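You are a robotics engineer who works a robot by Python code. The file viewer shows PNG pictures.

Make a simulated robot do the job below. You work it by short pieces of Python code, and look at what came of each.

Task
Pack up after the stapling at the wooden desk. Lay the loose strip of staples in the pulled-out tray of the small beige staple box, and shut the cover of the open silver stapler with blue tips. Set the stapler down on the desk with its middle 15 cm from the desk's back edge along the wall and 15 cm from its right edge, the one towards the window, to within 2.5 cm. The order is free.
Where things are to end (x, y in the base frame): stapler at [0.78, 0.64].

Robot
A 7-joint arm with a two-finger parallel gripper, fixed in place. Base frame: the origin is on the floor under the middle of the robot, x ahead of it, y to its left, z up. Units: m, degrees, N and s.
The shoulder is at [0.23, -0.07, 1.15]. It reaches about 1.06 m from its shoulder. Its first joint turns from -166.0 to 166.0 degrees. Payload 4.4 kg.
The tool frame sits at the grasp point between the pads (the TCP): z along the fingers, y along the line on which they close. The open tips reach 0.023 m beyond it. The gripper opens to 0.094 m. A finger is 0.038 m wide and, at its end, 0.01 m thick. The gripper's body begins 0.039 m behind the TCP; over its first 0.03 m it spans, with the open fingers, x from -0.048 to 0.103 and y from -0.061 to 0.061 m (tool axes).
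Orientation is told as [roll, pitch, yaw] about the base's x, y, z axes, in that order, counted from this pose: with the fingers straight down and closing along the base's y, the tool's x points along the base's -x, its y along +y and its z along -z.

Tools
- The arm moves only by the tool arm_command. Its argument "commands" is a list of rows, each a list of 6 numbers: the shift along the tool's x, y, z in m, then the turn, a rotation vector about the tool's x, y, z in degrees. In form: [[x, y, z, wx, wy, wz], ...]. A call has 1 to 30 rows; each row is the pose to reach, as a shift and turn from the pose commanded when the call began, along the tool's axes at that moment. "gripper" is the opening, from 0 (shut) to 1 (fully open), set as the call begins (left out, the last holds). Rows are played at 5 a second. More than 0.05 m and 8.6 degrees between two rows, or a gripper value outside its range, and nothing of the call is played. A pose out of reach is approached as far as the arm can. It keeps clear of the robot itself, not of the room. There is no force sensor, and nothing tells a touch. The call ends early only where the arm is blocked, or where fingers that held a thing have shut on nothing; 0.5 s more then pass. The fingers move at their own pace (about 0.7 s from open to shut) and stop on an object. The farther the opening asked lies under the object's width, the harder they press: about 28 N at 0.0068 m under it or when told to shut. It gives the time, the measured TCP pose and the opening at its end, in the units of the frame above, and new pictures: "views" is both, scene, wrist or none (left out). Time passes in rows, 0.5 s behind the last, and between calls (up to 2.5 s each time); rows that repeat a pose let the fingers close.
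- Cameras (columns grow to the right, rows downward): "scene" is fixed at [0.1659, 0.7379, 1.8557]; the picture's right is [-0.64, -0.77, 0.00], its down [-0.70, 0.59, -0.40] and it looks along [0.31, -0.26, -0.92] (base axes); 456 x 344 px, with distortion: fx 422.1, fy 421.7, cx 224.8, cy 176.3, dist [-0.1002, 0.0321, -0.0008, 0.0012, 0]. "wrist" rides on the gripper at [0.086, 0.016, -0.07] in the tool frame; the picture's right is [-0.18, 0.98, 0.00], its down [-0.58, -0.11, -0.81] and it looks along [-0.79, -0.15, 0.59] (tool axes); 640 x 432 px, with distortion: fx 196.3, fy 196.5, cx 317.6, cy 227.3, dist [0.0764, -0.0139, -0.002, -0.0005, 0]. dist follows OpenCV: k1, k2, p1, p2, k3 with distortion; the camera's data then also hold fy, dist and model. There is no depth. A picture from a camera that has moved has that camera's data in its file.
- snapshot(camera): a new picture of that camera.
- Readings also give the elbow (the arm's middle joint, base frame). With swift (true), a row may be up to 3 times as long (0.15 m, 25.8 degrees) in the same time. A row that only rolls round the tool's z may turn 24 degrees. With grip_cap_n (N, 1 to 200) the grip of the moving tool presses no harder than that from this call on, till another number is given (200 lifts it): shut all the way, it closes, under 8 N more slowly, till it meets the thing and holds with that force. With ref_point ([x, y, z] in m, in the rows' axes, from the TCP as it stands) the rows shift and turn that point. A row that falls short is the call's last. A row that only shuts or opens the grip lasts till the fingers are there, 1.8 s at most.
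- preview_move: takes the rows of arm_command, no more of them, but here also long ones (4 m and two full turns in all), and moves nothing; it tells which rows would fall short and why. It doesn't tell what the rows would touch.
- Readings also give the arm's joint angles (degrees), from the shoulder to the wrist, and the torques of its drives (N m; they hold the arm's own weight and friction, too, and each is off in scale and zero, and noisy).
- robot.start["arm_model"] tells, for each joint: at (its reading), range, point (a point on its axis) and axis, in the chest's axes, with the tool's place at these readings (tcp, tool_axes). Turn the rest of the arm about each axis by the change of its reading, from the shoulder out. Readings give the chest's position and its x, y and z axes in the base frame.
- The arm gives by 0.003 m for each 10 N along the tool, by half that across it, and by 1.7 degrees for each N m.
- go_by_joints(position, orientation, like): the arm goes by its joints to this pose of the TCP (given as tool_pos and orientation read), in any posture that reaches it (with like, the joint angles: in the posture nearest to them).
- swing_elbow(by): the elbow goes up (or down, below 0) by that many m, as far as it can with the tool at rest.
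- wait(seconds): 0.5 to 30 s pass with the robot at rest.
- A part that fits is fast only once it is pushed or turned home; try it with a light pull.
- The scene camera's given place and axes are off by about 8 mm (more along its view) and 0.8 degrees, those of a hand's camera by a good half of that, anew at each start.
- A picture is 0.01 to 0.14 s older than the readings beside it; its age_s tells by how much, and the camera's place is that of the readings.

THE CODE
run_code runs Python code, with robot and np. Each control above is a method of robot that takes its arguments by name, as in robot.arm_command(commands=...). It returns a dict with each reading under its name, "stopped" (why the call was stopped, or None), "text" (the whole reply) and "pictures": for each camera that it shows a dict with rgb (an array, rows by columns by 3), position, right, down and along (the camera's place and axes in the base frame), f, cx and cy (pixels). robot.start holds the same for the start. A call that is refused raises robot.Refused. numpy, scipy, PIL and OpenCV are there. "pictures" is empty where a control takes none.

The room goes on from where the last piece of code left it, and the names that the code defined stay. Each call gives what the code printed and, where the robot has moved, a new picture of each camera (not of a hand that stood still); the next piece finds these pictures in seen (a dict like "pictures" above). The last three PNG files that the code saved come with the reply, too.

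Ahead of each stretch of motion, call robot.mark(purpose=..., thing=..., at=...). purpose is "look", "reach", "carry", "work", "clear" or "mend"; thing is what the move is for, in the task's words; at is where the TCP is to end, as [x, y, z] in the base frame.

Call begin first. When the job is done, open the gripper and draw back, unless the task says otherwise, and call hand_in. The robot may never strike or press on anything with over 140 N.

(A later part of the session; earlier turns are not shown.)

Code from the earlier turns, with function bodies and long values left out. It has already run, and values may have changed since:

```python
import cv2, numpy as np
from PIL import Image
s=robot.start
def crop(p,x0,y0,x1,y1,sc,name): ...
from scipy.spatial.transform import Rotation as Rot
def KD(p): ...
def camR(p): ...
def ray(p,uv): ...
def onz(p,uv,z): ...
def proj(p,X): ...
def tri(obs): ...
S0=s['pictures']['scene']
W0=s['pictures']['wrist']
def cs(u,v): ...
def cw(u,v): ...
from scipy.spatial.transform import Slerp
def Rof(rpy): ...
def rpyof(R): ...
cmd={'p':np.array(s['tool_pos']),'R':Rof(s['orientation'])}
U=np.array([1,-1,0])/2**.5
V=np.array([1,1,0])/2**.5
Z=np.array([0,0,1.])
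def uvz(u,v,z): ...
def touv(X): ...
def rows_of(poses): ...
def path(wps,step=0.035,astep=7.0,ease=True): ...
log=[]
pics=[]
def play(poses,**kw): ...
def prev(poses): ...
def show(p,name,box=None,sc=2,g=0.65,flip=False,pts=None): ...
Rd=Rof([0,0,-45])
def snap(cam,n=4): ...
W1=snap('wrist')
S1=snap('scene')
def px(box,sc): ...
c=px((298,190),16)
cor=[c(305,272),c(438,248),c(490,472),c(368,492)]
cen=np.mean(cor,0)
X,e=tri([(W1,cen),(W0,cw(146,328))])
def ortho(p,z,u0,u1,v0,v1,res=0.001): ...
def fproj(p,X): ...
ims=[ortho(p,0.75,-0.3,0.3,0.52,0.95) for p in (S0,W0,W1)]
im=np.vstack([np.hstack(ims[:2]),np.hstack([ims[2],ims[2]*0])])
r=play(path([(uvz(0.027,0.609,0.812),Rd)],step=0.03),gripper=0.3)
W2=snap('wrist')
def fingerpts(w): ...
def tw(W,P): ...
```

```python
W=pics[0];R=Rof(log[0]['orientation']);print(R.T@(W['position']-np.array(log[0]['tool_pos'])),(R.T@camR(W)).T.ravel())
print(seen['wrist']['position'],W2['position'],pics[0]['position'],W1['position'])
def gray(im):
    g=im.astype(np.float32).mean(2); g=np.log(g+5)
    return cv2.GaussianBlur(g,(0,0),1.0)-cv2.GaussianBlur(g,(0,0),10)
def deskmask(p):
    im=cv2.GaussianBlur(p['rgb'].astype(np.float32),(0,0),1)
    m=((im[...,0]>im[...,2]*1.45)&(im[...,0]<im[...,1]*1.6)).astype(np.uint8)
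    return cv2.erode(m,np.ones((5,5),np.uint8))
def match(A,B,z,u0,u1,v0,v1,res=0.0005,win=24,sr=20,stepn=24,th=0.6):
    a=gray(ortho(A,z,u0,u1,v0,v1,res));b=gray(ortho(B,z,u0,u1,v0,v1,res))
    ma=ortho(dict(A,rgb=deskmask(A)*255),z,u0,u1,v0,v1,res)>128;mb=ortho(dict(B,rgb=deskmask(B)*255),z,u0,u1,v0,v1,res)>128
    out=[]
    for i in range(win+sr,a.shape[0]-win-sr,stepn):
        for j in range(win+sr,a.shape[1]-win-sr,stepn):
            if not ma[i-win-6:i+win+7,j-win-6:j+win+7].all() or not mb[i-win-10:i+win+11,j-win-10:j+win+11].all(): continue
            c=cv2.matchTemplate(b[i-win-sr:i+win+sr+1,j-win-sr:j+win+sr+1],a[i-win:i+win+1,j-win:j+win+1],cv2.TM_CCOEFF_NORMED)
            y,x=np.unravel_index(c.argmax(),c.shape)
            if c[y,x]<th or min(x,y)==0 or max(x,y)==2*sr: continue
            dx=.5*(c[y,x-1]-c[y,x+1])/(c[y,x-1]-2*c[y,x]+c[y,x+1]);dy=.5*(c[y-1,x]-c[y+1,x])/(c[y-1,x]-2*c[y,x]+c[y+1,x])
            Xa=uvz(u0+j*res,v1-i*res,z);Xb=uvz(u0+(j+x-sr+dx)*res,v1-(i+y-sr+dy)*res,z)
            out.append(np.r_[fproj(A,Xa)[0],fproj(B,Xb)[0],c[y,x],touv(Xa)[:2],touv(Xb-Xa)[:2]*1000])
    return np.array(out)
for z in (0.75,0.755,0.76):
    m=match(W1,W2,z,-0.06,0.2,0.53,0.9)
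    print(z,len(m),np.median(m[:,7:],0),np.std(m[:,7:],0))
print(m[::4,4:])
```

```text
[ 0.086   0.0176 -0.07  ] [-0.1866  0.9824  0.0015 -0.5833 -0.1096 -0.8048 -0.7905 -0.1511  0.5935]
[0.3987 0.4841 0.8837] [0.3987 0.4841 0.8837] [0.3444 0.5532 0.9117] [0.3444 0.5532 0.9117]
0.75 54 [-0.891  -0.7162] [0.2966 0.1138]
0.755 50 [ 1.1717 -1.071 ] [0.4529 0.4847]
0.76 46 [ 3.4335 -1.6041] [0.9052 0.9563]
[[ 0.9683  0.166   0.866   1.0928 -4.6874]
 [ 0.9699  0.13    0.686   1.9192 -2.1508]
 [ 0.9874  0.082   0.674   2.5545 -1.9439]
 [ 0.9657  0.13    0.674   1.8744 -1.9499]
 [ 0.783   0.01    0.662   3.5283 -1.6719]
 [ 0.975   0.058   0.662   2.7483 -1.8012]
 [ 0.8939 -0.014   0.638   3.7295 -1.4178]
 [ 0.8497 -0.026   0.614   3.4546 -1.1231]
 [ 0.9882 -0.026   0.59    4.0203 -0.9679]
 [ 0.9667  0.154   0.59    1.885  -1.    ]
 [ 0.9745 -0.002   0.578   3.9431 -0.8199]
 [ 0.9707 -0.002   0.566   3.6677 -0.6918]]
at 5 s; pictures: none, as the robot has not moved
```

```python
from scipy.optimize import least_squares
tc=np.array([0.086,0.0164,-0.07])
Rc=np.mean([Rof(W['rd']['orientation']).T@camR(W) for W in (W0,W1,W2)],0);u_,_,vt_=np.linalg.svd(Rc);Rc=u_@vt_
def toolof(W):
    R=camR(W)@Rc.T; return W['position']-R@tc,R
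def mk(W,pos,R): return dict(W,position=pos,right=R[:,0],down=R[:,1],along=R[:,2])
def rv(x): return Rot.from_rotvec(x).as_matrix()
def corr(W,d,n=np.zeros(6)):
    p,R=toolof(W);p=p+n[:3];R=R@rv(n[3:])
    return mk(W,p+R@(tc+d[:3]),R@Rc@rv(d[3:]))
a=px((230,135),7);b=px((150,140),4)
fobs=[(0.0283,1,1,a(732,255)),(0.0283,1,-1,a(367,309)),(0.0283,-1,-1,a(488,583)),
      (0.0941,1,1,b(990,81)),(0.0941,1,-1,b(317,188)),(0.0941,-1,-1,b(429,337)),(0.0941,-1,1,b(961,272))]
m12=match(W1,W2,0.75,-0.06,0.25,0.53,0.95,th=0.8)
m01=match(W0,W1,0.75,-0.2,0.25,0.53,1.1,res=0.0015,win=14,sr=10,stepn=12,th=0.7)
m02=match(W0,W2,0.75,-0.2,0.25,0.53,1.1,res=0.0015,win=14,sr=10,stepn=12,th=0.7)
mS1=match(S1,W1,0.75,-0.2,0.25,0.53,1.15,res=0.0015,win=14,sr=20,stepn=12,th=0.7)
mS2=match(S0,W2,0.75,-0.2,0.28,0.5,1.15,res=0.0015,win=14,sr=20,stepn=12,th=0.7)
mS0=match(S0,W0,0.75,-0.45,0.25,0.5,1.15,res=0.0015,win=14,sr=20,stepn=14,th=0.7)
print([len(m) for m in (m12,m01,m02,mS1,mS2,mS0)])
views={'0':W0,'1':W1,'2':W2}
pairs=[('1','2',m12),('0','1',m01),('0','2',m02),('S','1',mS1),('S','2',mS2),('S','0',mS0)]
def und(p,uv):
    K,D=KD(p)
    q=cv2.undistortPointsIter(np.array(uv,float).reshape(-1,1,2),K,D,None,None,(3,50,1e-9))[:,0]
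    return np.c_[q,np.ones(len(q))]
def bundle(views,pairs):
    keys=list(views)
    pre=[(A,B,und(S0 if A=='S' else views[A],m[:,:2]),und(views[B],m[:,2:4]),m) for A,B,m in pairs if len(m)]
    def cams(x):
        C={k:corr(views[k],x[:6],x[16+6*i:22+6*i]) for i,k in enumerate(keys)}
        C['S']=mk(S0,S0['position']+x[10:13],camR(S0)@rv(x[13:16]));return C
    def res(x,det=False):
        d=x[:6];z=x[6];C=cams(x);out=[]
        T=mk(W0,tc+d[:3],Rc@rv(d[3:]))
        out.append(np.concatenate([(fproj(T,np.array([sx*(0.019+x[7]),sy*(w/2+x[8]),0.023+x[9]]))[0]-uv)/0.4 for w,sx,sy,uv in fobs]))
        out.append(np.r_[d[:3]/0.003,d[3:]/0.006,x[7]/0.0006,x[8]/0.0004,x[9]/0.0004,x[10:13]/0.007,x[13:16]/0.01])
        out.append(np.concatenate([x[16+6*i:22+6*i]/np.array([.0006]*3+[.002]*3) for i in range(len(keys))]))
        for A,B,qa,qb,m in pre:
            dd=qb@camR(C[B]).T;X=C[B]['position']+dd*((z-C[B]['position'][2])/dd[:,2:3])
            e=((fproj(C[A],X)-m[:,:2])/0.4).ravel()
            out.append(np.sign(e)*np.sqrt(np.log1p(e*e)))
        return out if det else np.concatenate(out)
    x0=np.zeros(16+6*len(keys));x0[6]=0.75
    if 'xs' in globals(): x0[:16]=xs[:16]
    else: x0[14]=0.016
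    so=least_squares(res,x0,x_scale=0.001)
    sd=np.sqrt(np.diag(np.linalg.inv(so.jac.T@so.jac)))
    x=so.x
    print('d',x[:6],'sd',sd[:6],'\nz',x[6],sd[6],'fing',x[7:10],'\nS',x[10:16]);print(x[16:].reshape(-1,6))
    print([round(float(np.sqrt(np.mean(o**2))),2) for o in res(x,True)])
    return x,cams(x)
xs,C=bundle(views,pairs)
cor2=[a(556,124),a(643,110),a(680,308),a(603,320)]
for q1,q2 in zip(cor,cor2):
    X,e=tri([(C['1'],q1),(C['2'],q2)]);print(touv(X),e,touv(onz(C['2'],q2,xs[6]+0.0048)))
```

```text
[60, 23, 0, 24, 10, 62]
d [ 0.0025  0.0034  0.0037 -0.0041 -0.0072  0.0023] sd [0.0005 0.0003 0.0006 0.0017 0.0018 0.0015] 
z 0.7489843390021425 0.0008712791164375655 fing [-0.0005  0.0008 -0.0001] 
S [-0.0028 -0.0048 -0.003   0.0004  0.0109 -0.0124]
[[-0.     -0.0002  0.0003 -0.     -0.0005  0.0002]
 [ 0.0001  0.     -0.0003  0.0007  0.0003  0.0007]
 [-0.0001  0.0002  0.0001 -0.0005 -0.0002  0.0002]]
[0.63, 0.95, 0.26, 0.2, 0.25, 0.21, 0.17, 0.25]
[0.017  0.6054 0.7535] [0.0003, 0.0003] [0.0168 0.6058 0.7538]
[0.0184 0.6146 0.7516] [0.0001, 0.0001] [0.017  0.6147 0.7538]
[0.0425 0.6147 0.7536] [0.0001, 0.0001] [0.0423 0.6146 0.7538]
[0.0412 0.6055 0.7552] [0.0002, 0.0002] [0.0423 0.6055 0.7538]
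at 5 s; pictures: none, as the robot has not moved
```

```python
zd=xs[6]
c=px((410,175),11)
bot={'sleeveL':c(408,168),'sleeveR':c(868,102),'mouthL':c(205,605),'trayL':c(118,828)}
top={'sleeveL':c(468,275),'sleeveR':c(950,210),'mouthL':c(246,697),'trayL':c(150,902)}
def height(p,B,uv):
    o,d=ray(p,uv);t=((B-o)[:2]@d[:2])/(d[:2]@d[:2]);return o+t*d
for k in bot:
    B=onz(C['2'],bot[k],zd);print(k,touv(B),touv(height(C['2'],B,top[k])))
for k,uv in dict(mouthL=c(246,697),mouthR=c(612,668),trayinR=c(585,675),trayL=c(150,902),trayR=c(440,885)).items(): print(k,touv(onz(C['2'],uv,zd+0.014)))
for k,uv in dict(floorR=c(398,808),floorR2=c(476,684)).items(): print(k,touv(onz(C['2'],uv,zd+0.001)))
for k,uv in dict(a=cs(188,118),b=cs(248,121),c=cs(174,202),d=cs(241,206),e=cs(161,316),f=cs(229,320)).items(): print(k,touv(onz(C['S'],uv,zd+0.014)))
print('corner',onz(C['S'],(75.5,111),zd),touv(onz(C['S'],(75.5,111),zd)),touv([0.78,0.64,0]))
print(touv(toolof(W2)[0]),rpyof(toolof(W2)[1]),touv(cmd['p']))
```

```text
sleeveL [0.08   0.7149 0.749 ] [0.0799 0.7149 0.7608]
sleeveR [0.0798 0.7456 0.749 ] [0.0798 0.7456 0.7606]
mouthL [0.1408 0.7147 0.749 ] [0.1407 0.7149 0.7603]
trayL [0.1876 0.7161 0.749 ] [0.1874 0.7166 0.7589]
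mouthL [0.1361 0.7129 0.763 ]
mouthR [0.1368 0.7438 0.763 ]
trayinR [0.1377 0.7419 0.763 ]
trayL [0.1791 0.7136 0.763 ]
trayR [0.18   0.7426 0.763 ]
floorR [0.1862 0.7449 0.75  ]
floorR2 [0.1598 0.7445 0.75  ]
a [0.1844 0.7446 0.763 ]
b [0.1858 0.7152 0.763 ]
c [0.1381 0.7458 0.763 ]
d [0.1393 0.7135 0.763 ]
e [0.0777 0.7446 0.763 ]
f [0.0789 0.7124 0.763 ]
corner [0.9875 0.6316 0.749 ] [0.2517 1.1449 0.749 ] [0.099  1.0041 0.    ]
[0.0256 0.6081 0.8136] [  0.0526   0.0635 -44.8459] [0.027 0.609 0.812]
at 5 s; pictures: none, as the robot has not moved
```

```python
g=uvz(0.030,0.6103,0.7738)
robot.mark(purpose='reach',thing='loose strip of staples',at=list(map(float,g)))
p0=cmd['p'].copy()
r=play([(p0+(g-p0)*t,Rd) for t in (0.3,0.7,0.93,1.0)],grip_cap_n=5)
W3=snap('wrist');W3['rd']=r
print(touv(toolof(W3)[0]),rpyof(toolof(W3)[1]))
C3=corr(W3,xs[:6])
sp=np.array([uvz(u,v,z) for u in (0.0169,0.0423) for v in (0.6056,0.6147) for z in (zd,zd+0.0048)])
show(C3,'a.png',box=(260,150,380,240),sc=9,g=0.5,pts=sp)
```

```text
stopped None t 6.0 pos [0.452, 0.4107, 0.7741] uvz [0.0292 0.61   0.7741] err [-0.0008  0.0004  0.0003] ori [0.0, 0.1, -44.8] w 0.0283 
 q [-59.6, 59.3, 6.7, 111.9, -33.3, 10.5, 140.8] tau [1.19, -41.0, 3.26, -3.06, 0.23, -0.22, 0.35] elbow [0.4403, 0.2992, 1.3516]
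[0.0293 0.6095 0.7744] [  0.0998   0.0508 -44.7392]
at 6 s; pictures: scene, wrist, a.png
```

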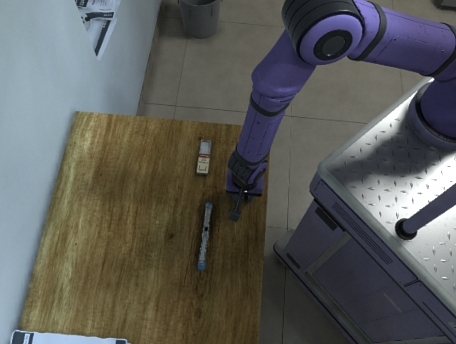

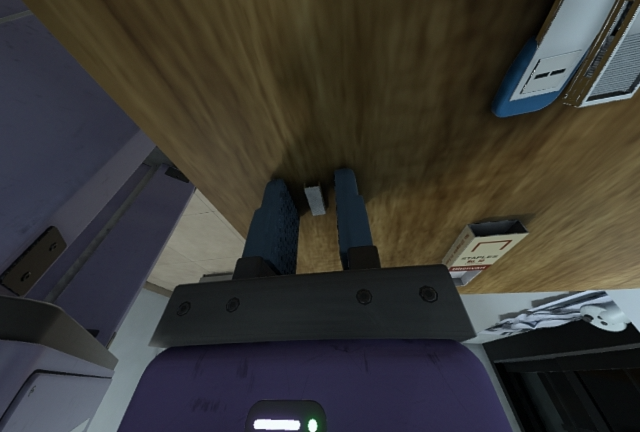

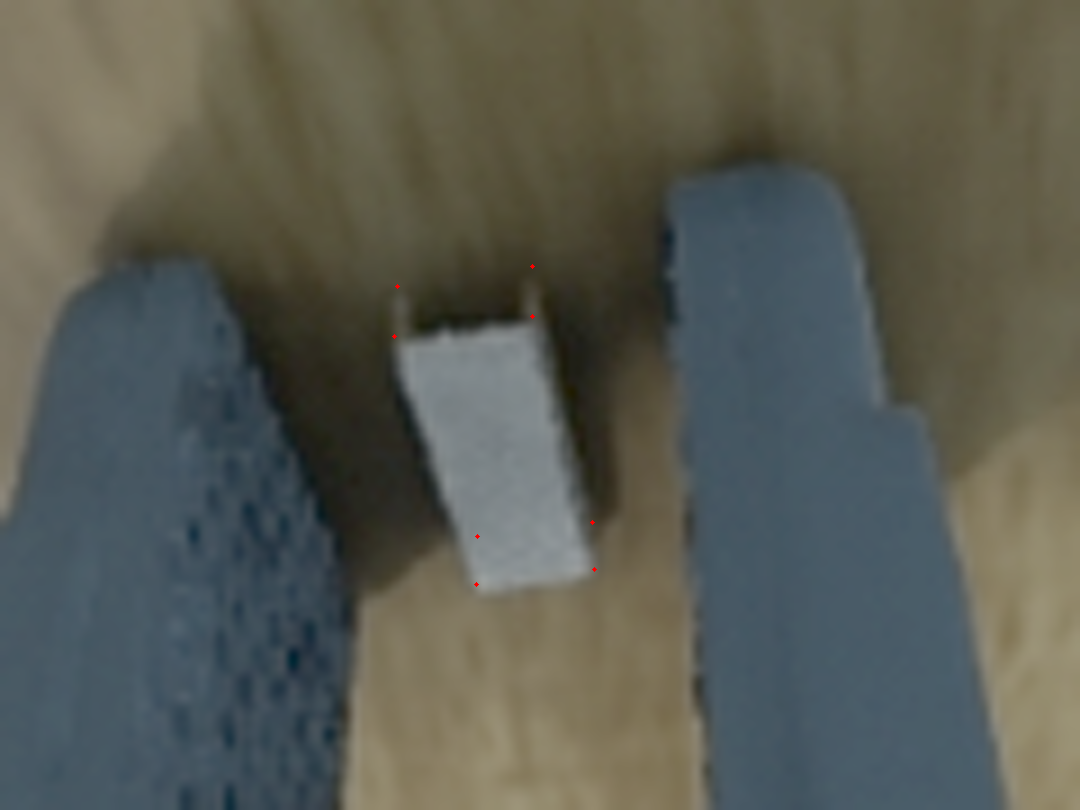

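```python
m23=match(C['2'],C3,zd,-0.05,0.25,0.53,0.95,th=0.85)
m13=match(C['1'],C3,zd,-0.05,0.25,0.53,0.95,th=0.85)
print(len(m23),len(m13))
views['3']=W3;pairs+= [('2','3',m23[::2]),('1','3',m13)]
xs,C=bundle(views,pairs);zd=xs[6]
print('tip above desk',toolof(W3)[0][2]+xs[16+18+2]-0.023-zd)
```

```text
84 21
d [ 0.0025  0.0034  0.0037 -0.0044 -0.0075  0.0022] sd [0.0005 0.0002 0.0006 0.0016 0.0017 0.0014] 
z 0.7491110377789506 0.0007894508333850291 fing [-0.0005  0.0008 -0.0001] 
S [-0.0031 -0.0046 -0.0029  0.0007  0.0108 -0.0126]
[[-0.     -0.0002  0.0003 -0.0001 -0.0005  0.    ]
 [ 0.0002 -0.     -0.0002  0.0006  0.0003  0.0002]
 [ 0.0001  0.0001  0.0002 -0.0007 -0.0001 -0.0004]
 [-0.0003  0.0001 -0.0003  0.0005 -0.0003  0.0013]]
[0.63, 0.96, 0.3, 0.2, 0.26, 0.21, 0.16, 0.25, 0.26, 0.16]
tip above desk 0.0020179603727693562
at 6 s; pictures: none, as the robot has not moved
```

```python
r=play([(cmd['p'].copy(),Rd)],gripper=0.0,grip_cap_n=5)
W4=snap('wrist');W4['rd']=r
show(corr(W4,xs[:6]),'a.png',box=(260,150,380,240),sc=9,g=0.5,pts=sp)
```

```text
stopped None t 7.8 pos [0.4533, 0.4085, 0.7741] uvz [0.0317 0.6094 0.7741] err [ 0.0005 -0.0018  0.0003] ori [0.0, 0.2, -44.9] w 0.009 
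 q [-59.4, 59.3, 6.9, 112.0, -33.3, 10.5, 140.6] tau [1.61, -38.28, 4.05, -3.4, 0.33, -0.06, 0.3] elbow [0.4399, 0.2976, 1.3509]
at 8 s; pictures: scene, wrist, a.png
```

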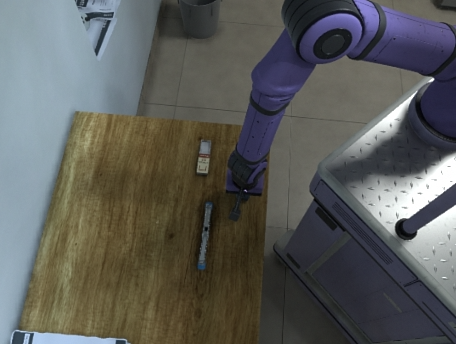

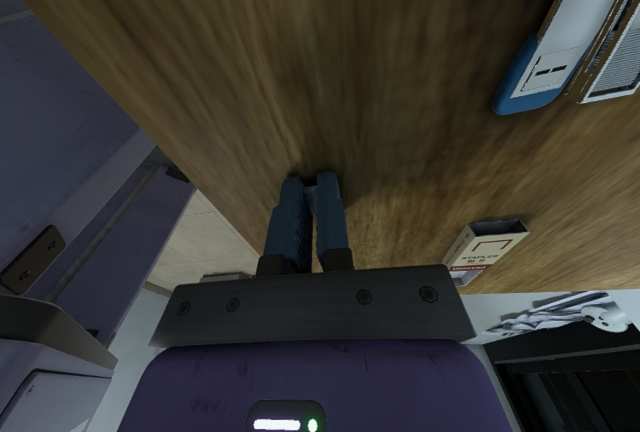

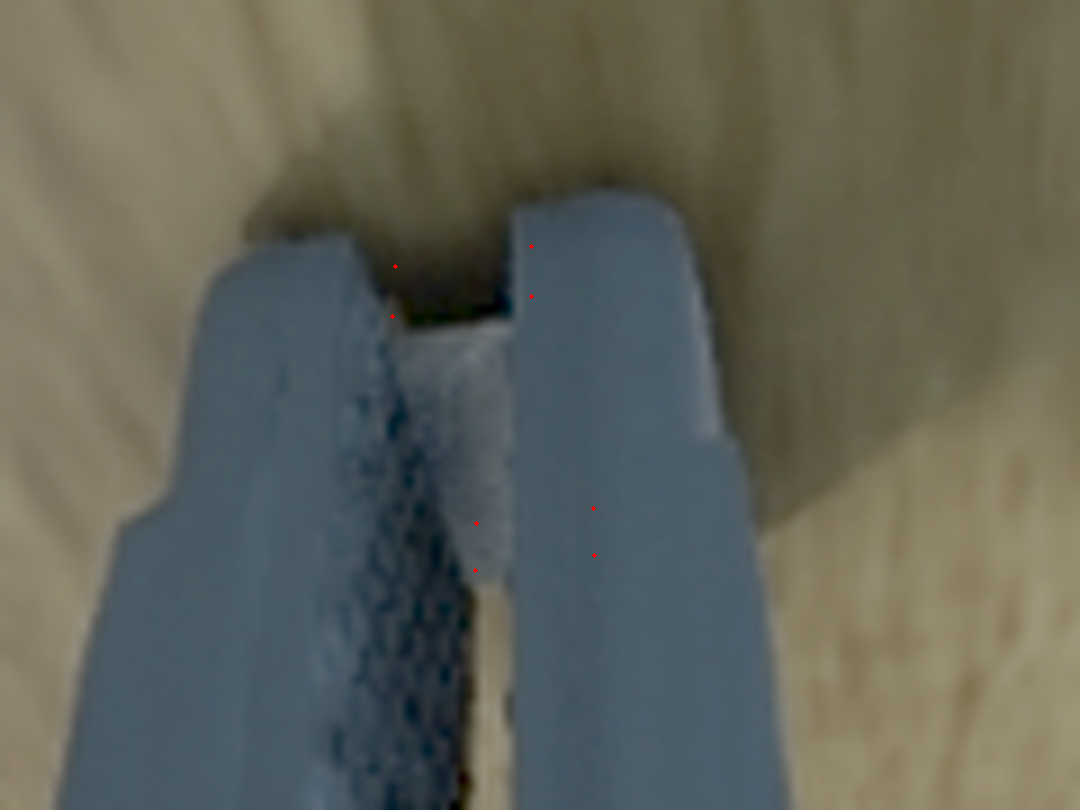

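```python
def bez(ctrl,n,R1=None,ease=True):
    P=np.array([cmd['p']]+list(ctrl));t=np.linspace(0,1,400)[:,None]
    from math import comb
    k=len(P)-1;B=sum(comb(k,i)*t**i*(1-t)**(k-i)*P[i] for i in range(k+1))
    L=np.r_[0,np.cumsum(np.linalg.norm(np.diff(B,axis=0),axis=1))];L/=L[-1]
    ss=np.arange(1,n+1)/n
    if ease: ss=0.35*ss+0.65*(3*ss**2-2*ss**3)
    sl=Slerp([0,1],Rot.from_matrix([cmd['R'],cmd['R'] if R1 is None else R1]))
    return [(np.array([np.interp(x,L,B[:,j]) for j in range(3)]),sl(min(x,1)).as_matrix()) for x in ss]
h=uvz(0.163,0.730,0.797)
robot.mark(purpose='carry',thing='loose strip of staples',at=list(map(float,uvz(0.163,0.730,0.784))))
r=play(bez([uvz(0.03,0.61,0.83),uvz(0.15,0.72,0.825),h],9))
W5=snap('wrist');W5['rd']=r;C5=corr(W5,xs[:6])
print(touv(toolof(W5)[0]),rpyof(toolof(W5)[1]))
show(C5,'a.png',box=(250,100,390,240),sc=8,g=0.55)
```

```text
stopped None t 10.1 pos [0.6314, 0.4026, 0.7974] uvz [0.1618 0.7311 0.7974] err [-0.      0.0017  0.0004] ori [-0.1, 0.2, -44.9] w 0.009 
 q [-37.0, 62.1, 17.2, 97.8, -36.4, 25.8, 123.6] tau [1.14, -43.81, 6.68, -5.29, 0.28, -0.12, 0.31] elbow [0.5665, 0.1994, 1.3319]
[0.1623 0.7316 0.7968] [ -0.1225   0.1717 -44.8378]
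at 10 s; pictures: scene, wrist, a.png
```

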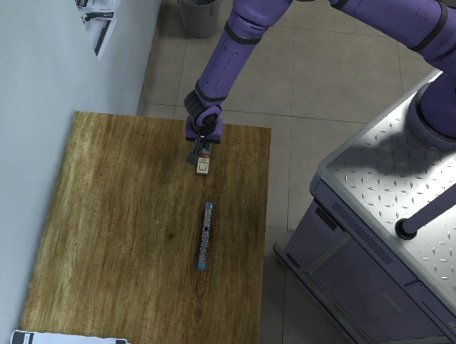

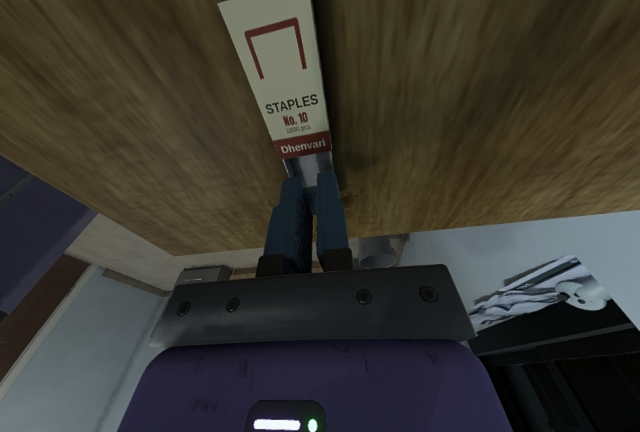

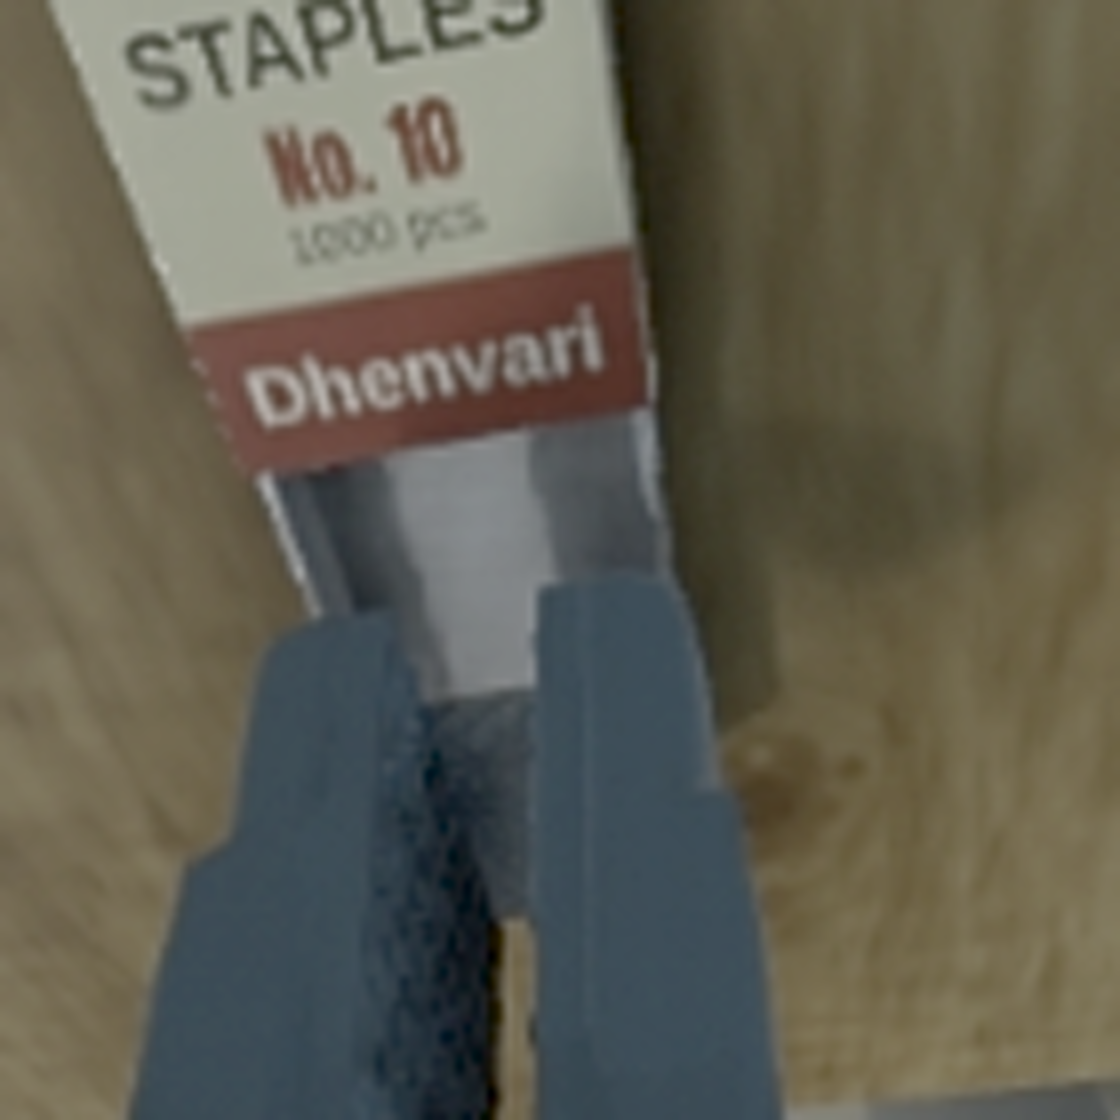

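```python
e=px((250,100),8);c=px((410,175),11)
for k,q5,q2 in [('mouthL',e(245,480),c(246,697)),('mouthR',e(657,403),c(612,668)),('redL',e(182,330),c(280,632)),('redR',e(637,246),c(668,593))]:
    X,er=tri([(C5,q5),(C['2'],q2)]);print(k,touv(X),er,touv(onz(C5,q5,zd+0.0117)))
for k,q in dict(Lo=e(257,482),Li=e(272,478),Ri=e(635,412),Ro=e(650,410),Lo2=e(308,612),Ro2=e(670,560)).items(): print(k,touv(onz(C5,q,zd+0.0105)))
for k,q in dict(fL=e(266,650),fR=e(680,592)).items(): print(k,touv(onz(C5,q,toolof(W5)[0][2]-0.021)))
```

```text
mouthL [0.1404 0.715  0.7605] [0.0001, 0.0001] [0.1401 0.7152 0.7608]
mouthR [0.1397 0.746  0.7611] [0.0004, 0.0004] [0.1395 0.7462 0.7608]
redL [0.1285 0.7149 0.7608] [0.0002, 0.0002] [0.1283 0.715  0.7608]
redR [0.1285 0.7463 0.7607] [0.0001, 0.0001] [0.1283 0.7464 0.7608]
Lo [0.1412 0.7156 0.7596]
Li [0.1411 0.7168 0.7596]
Ri [0.1407 0.7445 0.7596]
Ro [0.1408 0.7456 0.7596]
Lo2 [0.1535 0.7156 0.7596]
Ro2 [0.1539 0.7454 0.7596]
fL [0.1437 0.7172 0.7758]
fR [0.1441 0.7467 0.7758]
at 10 s; pictures: none, as the robot has not moved
```

```python
g=uvz(0.163,0.7302,0.7836);p0=cmd['p'].copy()
robot.mark(purpose='carry',thing='loose strip of staples',at=list(map(float,g)))
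r=play([(p0+(g-p0)*t,Rd) for t in (0.5,0.88,1.0)])
W6=snap('wrist');W6['rd']=r;C6=corr(W6,xs[:6])
show(C6,'a.png',box=(250,120,390,250),sc=8,g=0.55,pts=[uvz(0.14,0.7151,0.7608),uvz(0.14,0.7462,0.7608)])
```

```text
stopped None t 11.0 pos [0.6324, 0.4007, 0.7845] uvz [0.1638 0.7305 0.7845] err [ 0.0008 -0.0004  0.0009] ori [0.1, 0.2, -45.0] w 0.009 
 q [-37.4, 63.3, 16.5, 97.2, -36.5, 24.9, 123.7] tau [0.82, -43.95, 6.82, -5.37, 0.27, -0.4, 0.27] elbow [0.5666, 0.2028, 1.3258]
at 11 s; pictures: scene, wrist, a.png
```

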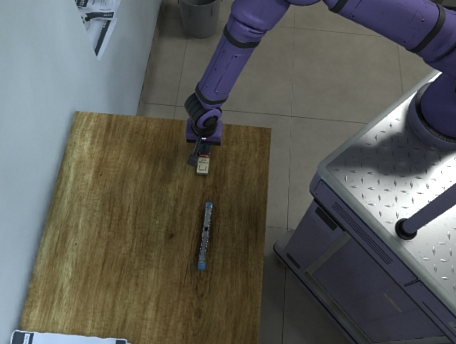

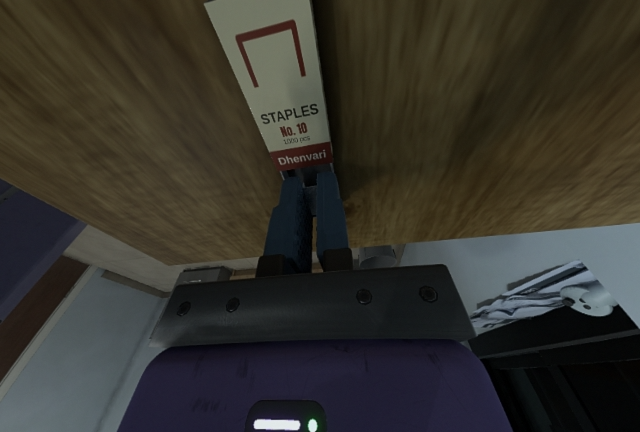

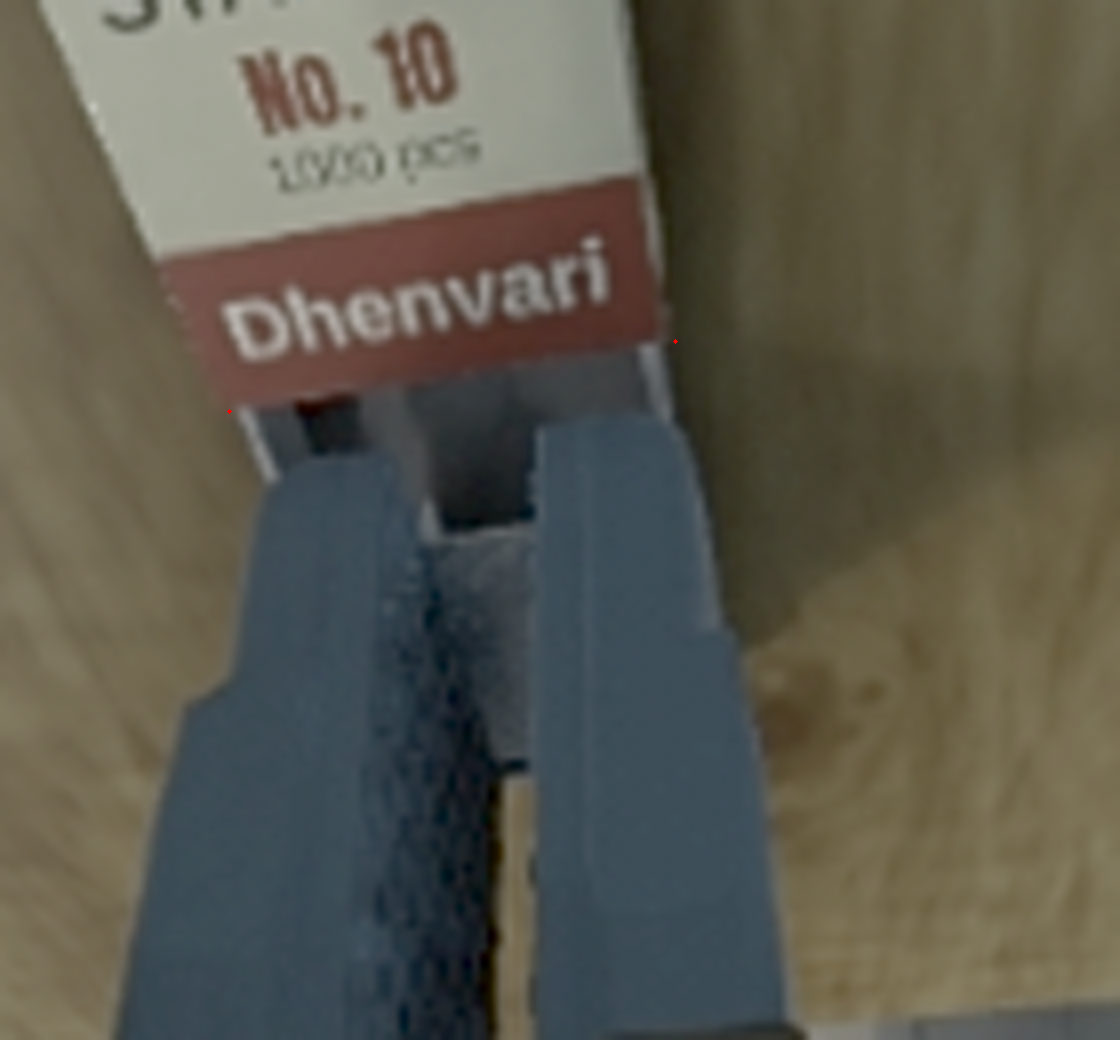

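```python
robot.mark(purpose='clear',thing='loose strip of staples',at=list(map(float,g)))
r=play([(g,Rd)],gripper=0.19)
W7=snap('wrist');W7['rd']=r;C7=corr(W7,xs[:6])
show(C7,'a.png',box=(250,120,390,250),sc=8,g=0.5)
show(C['3'],'b.png',box=(480,0,640,130),sc=7,g=0.6)
show(C['0'],'c.png',box=(295,228,365,275),sc=16,g=0.6,flip=True)
```

```text
stopped None t 11.7 pos [0.6313, 0.4017, 0.7858] uvz [0.1624 0.7304 0.7858] err [-0.0003  0.0006  0.0022] ori [0.0, 0.2, -45.0] w 0.018 
 q [-37.4, 63.2, 16.5, 97.3, -36.4, 24.9, 123.6] tau [1.84, -43.92, 6.76, -5.35, 0.33, -0.18, 0.22] elbow [0.5666, 0.2028, 1.3258]
at 12 s; pictures: scene, wrist, a.png, b.png, c.png
```

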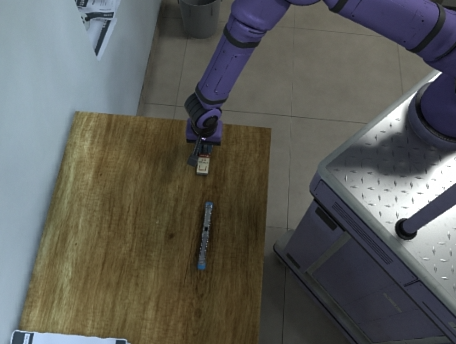

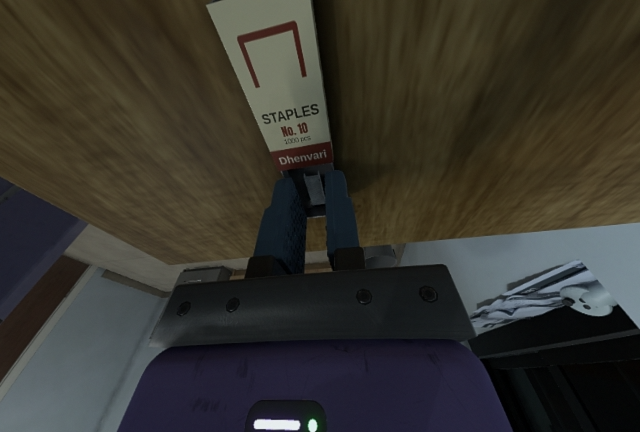

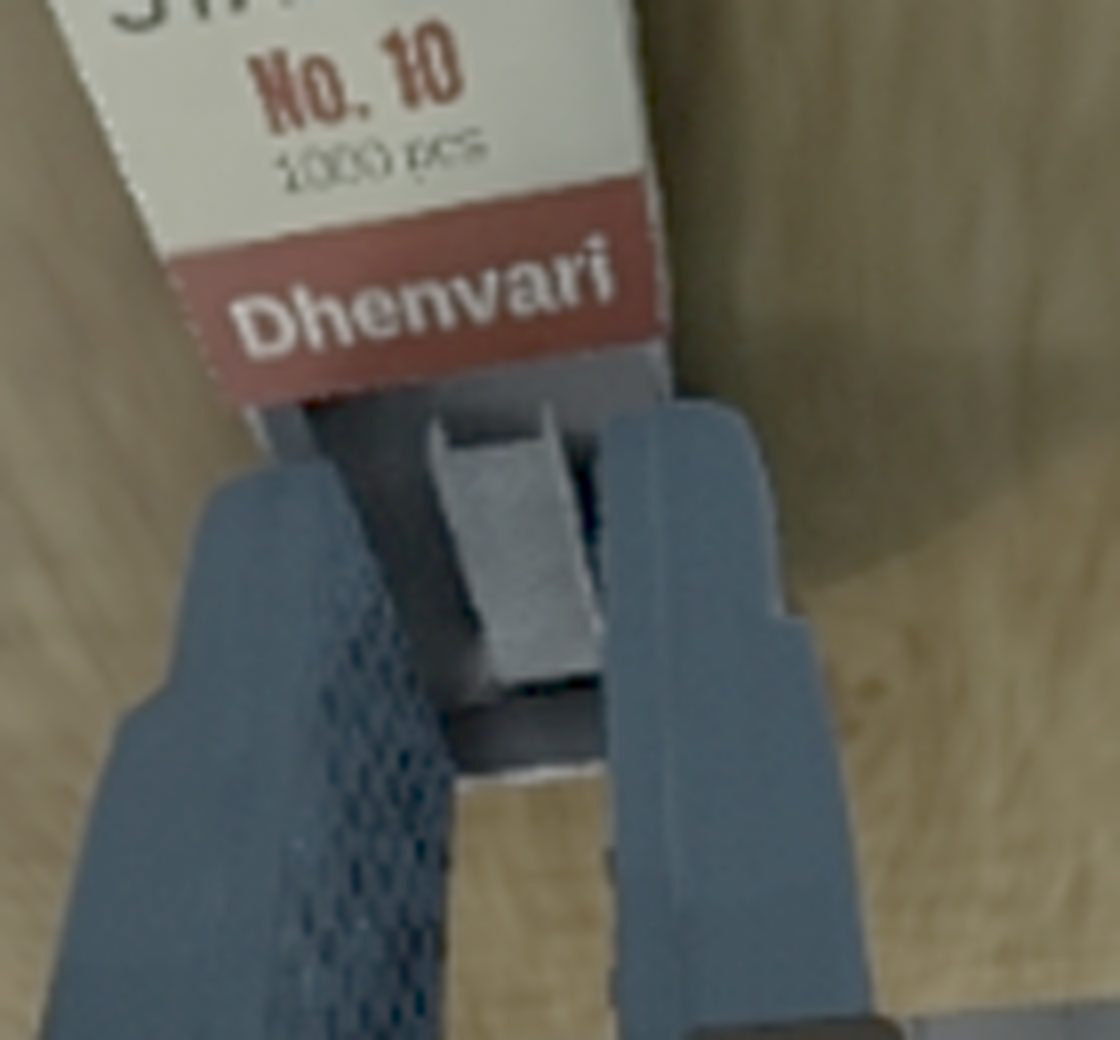

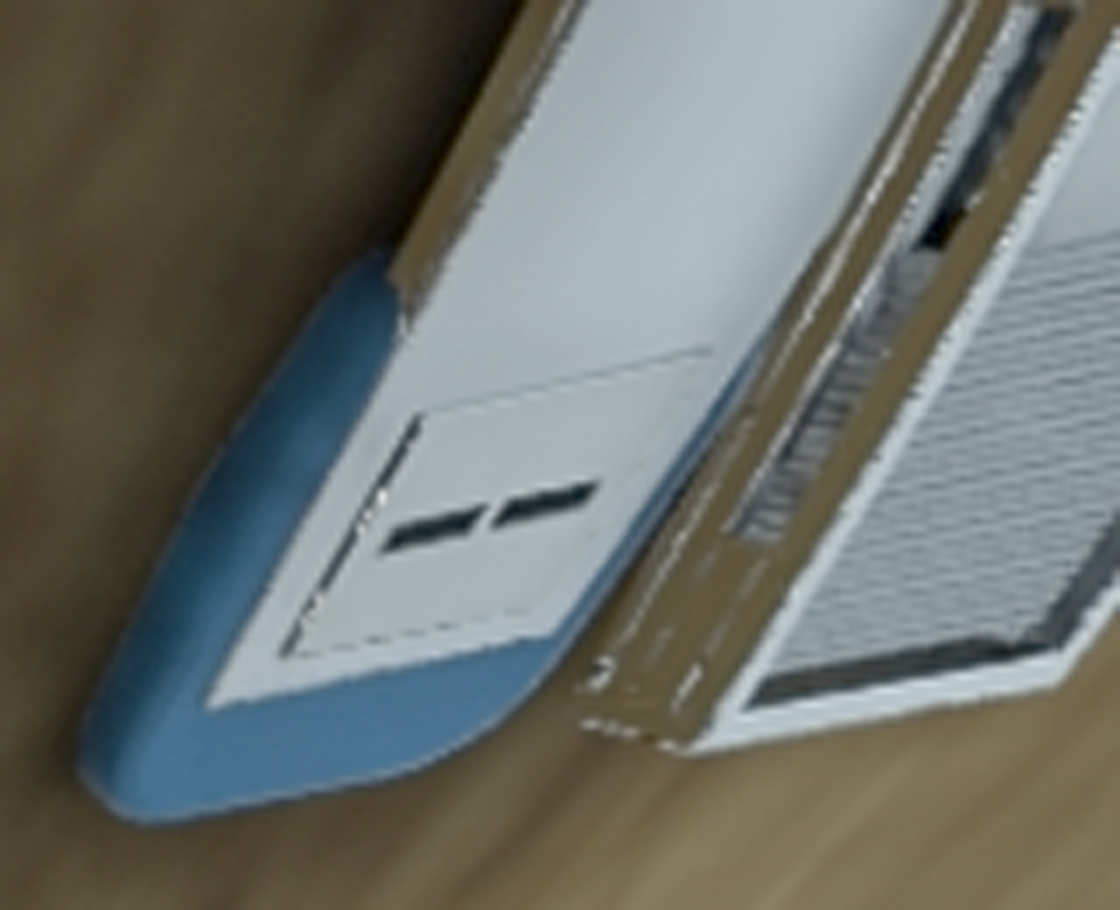

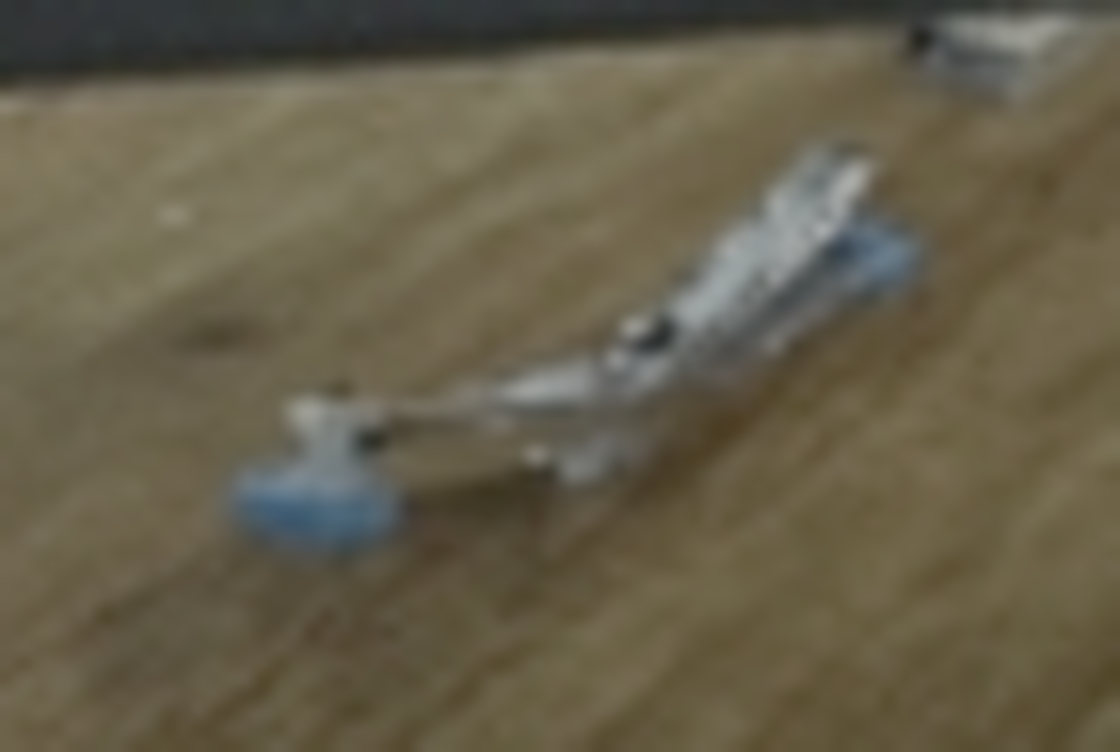

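```python
show(C['2'],'a.png',box=(440,0,580,100),sc=8,g=0.6)
f0=lambda u,v:px((295,228),16)(1119-u,751-v)
b1=px((380,0),6);b3=px((480,0),7)
for k,o in dict(covertip=[(C['S'],cs(188,883)),(C['0'],f0(315,505))],blade=[(C['S'],cs(190,858)),(C['0'],f0(330,408))],magfront=[(C['S'],cs(236,510)),(C['0'],f0(845,155)),(C['3'],b3(875,718))],
   black=[(C['S'],cs(217,655)),(C['0'],f0(655,335)),(C['1'],b1(348,537))]).items():
    X,er=tri(o);print(k,touv(X),er)
def onv(p,uv,v):
    o,d=ray(p,uv);return o+d*(v-o@V)/(d@V)
```

```text
covertip [-0.1894  0.6977  0.7816] [0.0023, 0.0023]
blade [-0.1824  0.6977  0.7968] [0.0014, 0.0014]
magfront [-0.0202  0.6982  0.7794] [0.0009, 0.001, 0.0016]
black [-0.0856  0.6996  0.767 ] [0.0004, 0.0004, 0.0003]
at 12 s; pictures: a.png
```

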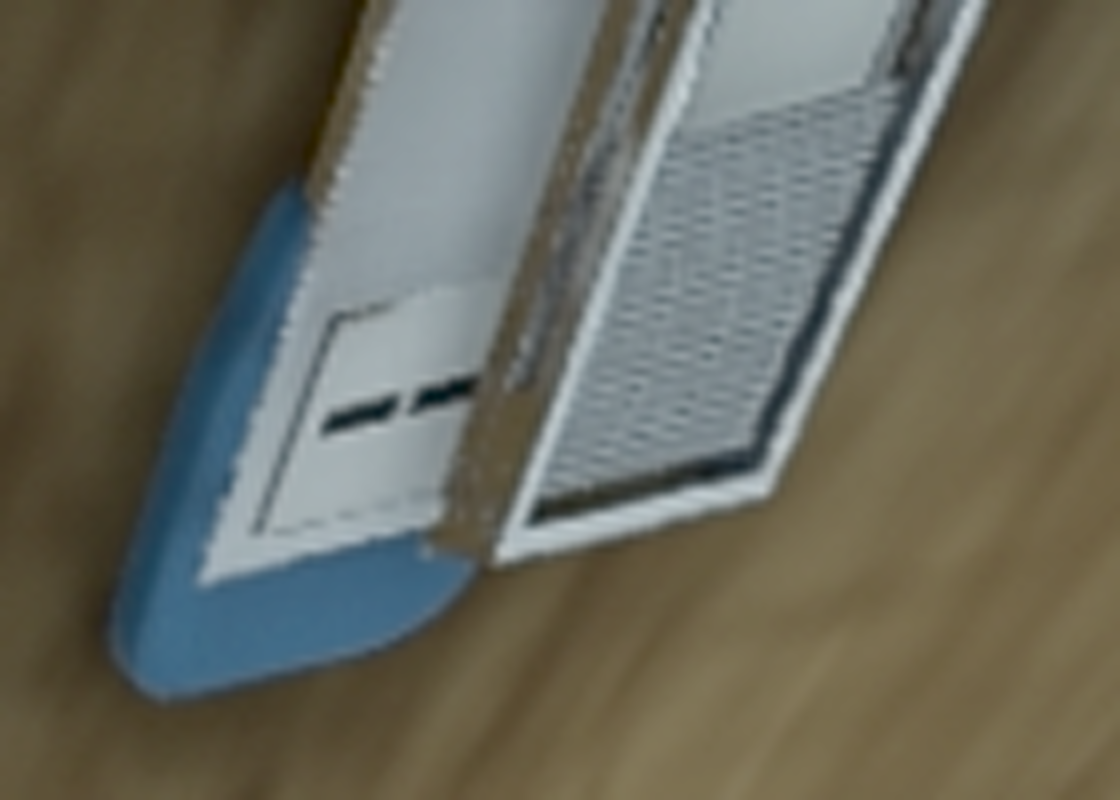

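```python
b2=px((440,0),8)
for k,o in dict(magL=[(C['2'],b2(492,566)),(C['3'],b3(688,753))],magR=[(C['2'],b2(772,496)),(C['3'],b3(1062,684))],baseL=[(C['2'],b2(200,585)),(C['3'],b3(207,708))],anv=[(C['2'],b2(322,433)),(C['3'],b3(382,551))],blueL=[(C['2'],b2(165,700)),(C['3'],b3(140,824))],blueB=[(C['2'],b2(296,180)),(C['3'],b3(385,248))]).items():
    X,er=tri(o);print(k,touv(X),er)
vc=0.6985
for k,(q,dv) in dict(pinL=(b1(333,328),-0.0055),pinR=(b1(452,297),0.0055),pinC=(b1(392,312),0),rivet=(b1(287,345),-0.0095),baseback=(b1(272,238),-0.009),covL=(b1(420,0),-0.008),covR=(b1(618,0),0.008),blk=(b1(362,467),0),blk2=(b1(328,606),0)).items(): print(k,touv(onv(C['1'],q,vc+dv)))
def Rl(yaw,lean):  # lean>0: wrist leans towards tool -x (camera goes up)
    return Rof([0,lean,yaw])
print(Rl(-45,20)[:,2],touv(Rl(-45,20)[:,2]))
for yaw,lean in [(-128,15),(-128,20),(-128,30),(-100,20),(-100,25),(-90,30),(-80,35),(0,-20),(30,-15),(50,-15)]:
    print(yaw,lean,end=' ');prev([(uvz(-0.06,0.7,0.80),Rl(-45,lean)),(np.array([0.78,0.64,0.775]),Rl(yaw,lean))])
```

```text
magL [-0.0174  0.6947  0.7781] [0.0, 0.0]
magR [-0.0176  0.7061  0.7783] [0.0, 0.0]
baseL [-0.0102  0.6929  0.755 ] [0.0, 0.0]
anv [-0.017   0.696   0.7564] [0.0, 0.0]
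blueL [-0.003   0.6943  0.753 ] [0.0, 0.0]
blueB [-0.0275  0.6923  0.7515] [0.0002, 0.0002]
pinL [-0.1031  0.693   0.7684]
pinR [-0.1018  0.704   0.7648]
pinC [-0.1024  0.6985  0.7665]
rivet [-0.1031  0.689   0.7695]
baseback [-0.1076  0.6895  0.759 ]
covL [-0.1232  0.6905  0.7764]
covR [-0.1191  0.7065  0.7715]
blk [-0.092   0.6985  0.769 ]
blk2 [-0.0806  0.6985  0.7699]
[-0.2418  0.2418 -0.9397] [-0.342  -0.     -0.9397]
-128 15 every row is in reach
-128 20 every row is in reach
-128 30 every row is in reach
-100 20 every row is in reach
-100 25 every row is in reach
-90 30 every row is in reach
-80 35 every row is in reach
0 -20 every row is in reach
30 -15 every row is in reach
50 -15 every row is in reach
at 12 s; pictures: scene, wrist
```

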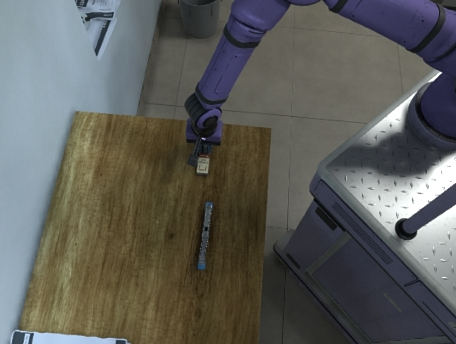

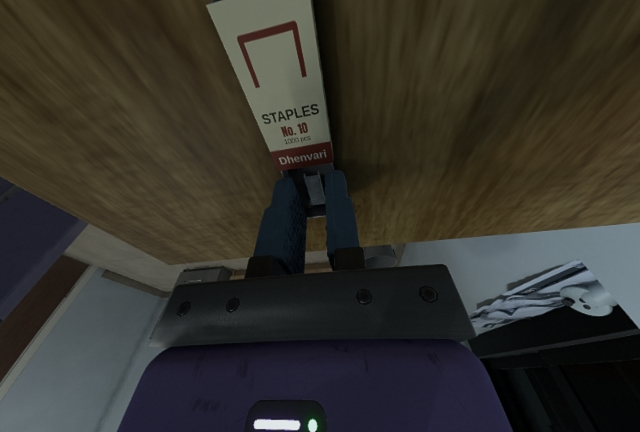

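```python
vc=0.7003
def Rs_(al): return rv(-np.radians(al)*V)@Rof([0,0,45])
print(touv(Rs_(45).T))
ap=bez([uvz(0.163,0.73,0.89),uvz(-0.22,0.70,0.90),uvz(-0.235,vc,0.812)],17,R1=Rs_(42))
prev(ap)
pp=[cmd['p']]+[p for p,R in ap];RR=[cmd['R']]+[R for p,R in ap]
print(np.linalg.norm(np.diff(pp,axis=0),axis=1).max(),max(np.degrees(Rot.from_matrix(RR[i].T@RR[i+1]).magnitude()) for i in range(len(ap))))
print(touv(pp))
prev(ap+[(uvz(-0.21,vc,0.778),Rs_(42)),(uvz(-0.17,vc,0.84),Rs_(25)),(uvz(-0.11,vc,0.87),Rs_(0)),(uvz(-0.03,vc,0.80),Rs_(0)),(uvz(-0.04,vc,0.84),Rs_(0)),(uvz(-0.06,vc,0.785),Rl(-45,-17)),(np.array([0.78,0.64,0.81]),Rl(30,-17)),(np.array([0.78,0.64,0.78]),Rl(30,-17))])
```

```text
[[ 0.     -1.      0.    ]
 [-0.7071 -0.     -0.7071]
 [ 0.7071  0.     -0.7071]]
every row is in reach
0.03530604985659864 7.5833717024093446
[[ 0.163   0.7302  0.7836]
 [ 0.1613  0.73    0.7957]
 [ 0.1533  0.7294  0.8113]
 [ 0.1373  0.7281  0.8268]
 [ 0.1147  0.7263  0.8401]
 [ 0.0873  0.7242  0.851 ]
 [ 0.0565  0.7218  0.8594]
 [ 0.0233  0.7192  0.8655]
 [-0.0114  0.7165  0.8695]
 [-0.0465  0.7138  0.8713]
 [-0.0814  0.7112  0.871 ]
 [-0.115   0.7086  0.8686]
 [-0.1467  0.7063  0.864 ]
 [-0.1754  0.7042  0.8572]
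 [-0.1999  0.7024  0.848 ]
 [-0.219   0.7011  0.8365]
 [-0.2307  0.7004  0.8234]
 [-0.235   0.7003  0.812 ]]
every row is in reach
at 12 s; pictures: scene, wrist
```

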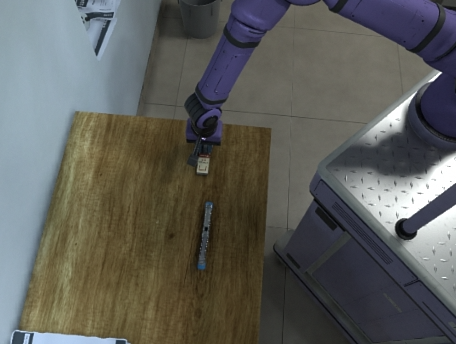

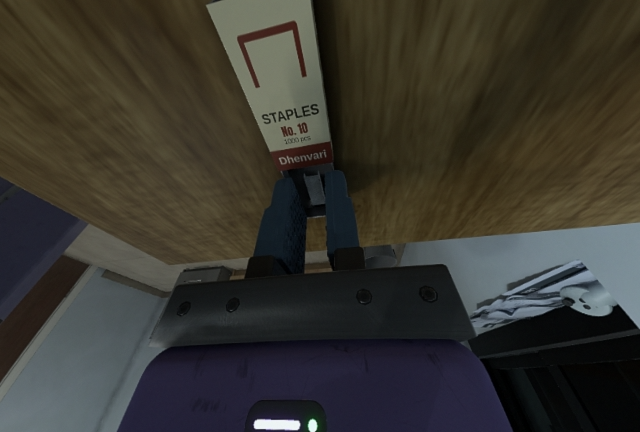

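```python
robot.mark(purpose='reach',thing='cover of the stapler',at=list(map(float,uvz(-0.211,vc,0.778))))
r=play(ap,gripper=0.0,grip_cap_n=12)
W8=snap('wrist');W8['rd']=r;C8=corr(W8,xs[:6]);S8=snap('scene')
show(C8,'a.png',g=0.6,flip=True)
show(S8,'b.png',box=(170,120,290,290),sc=6)
```

```text
stopped None t 16.3 pos [0.3294, 0.6601, 0.8134] uvz [-0.2338  0.6997  0.8134] err [ 0.0004 -0.0013  0.0014] ori [-42.0, 0.1, 45.1] w 0.0001 
 q [-79.7, 83.5, 24.0, 48.0, -51.9, 90.3, 63.9] tau [-0.34, -52.47, 6.41, -8.37, 0.11, 0.39, 0.36] elbow [0.2956, 0.3932, 1.1657]
at 16 s; pictures: scene, wrist, a.png, b.png
```

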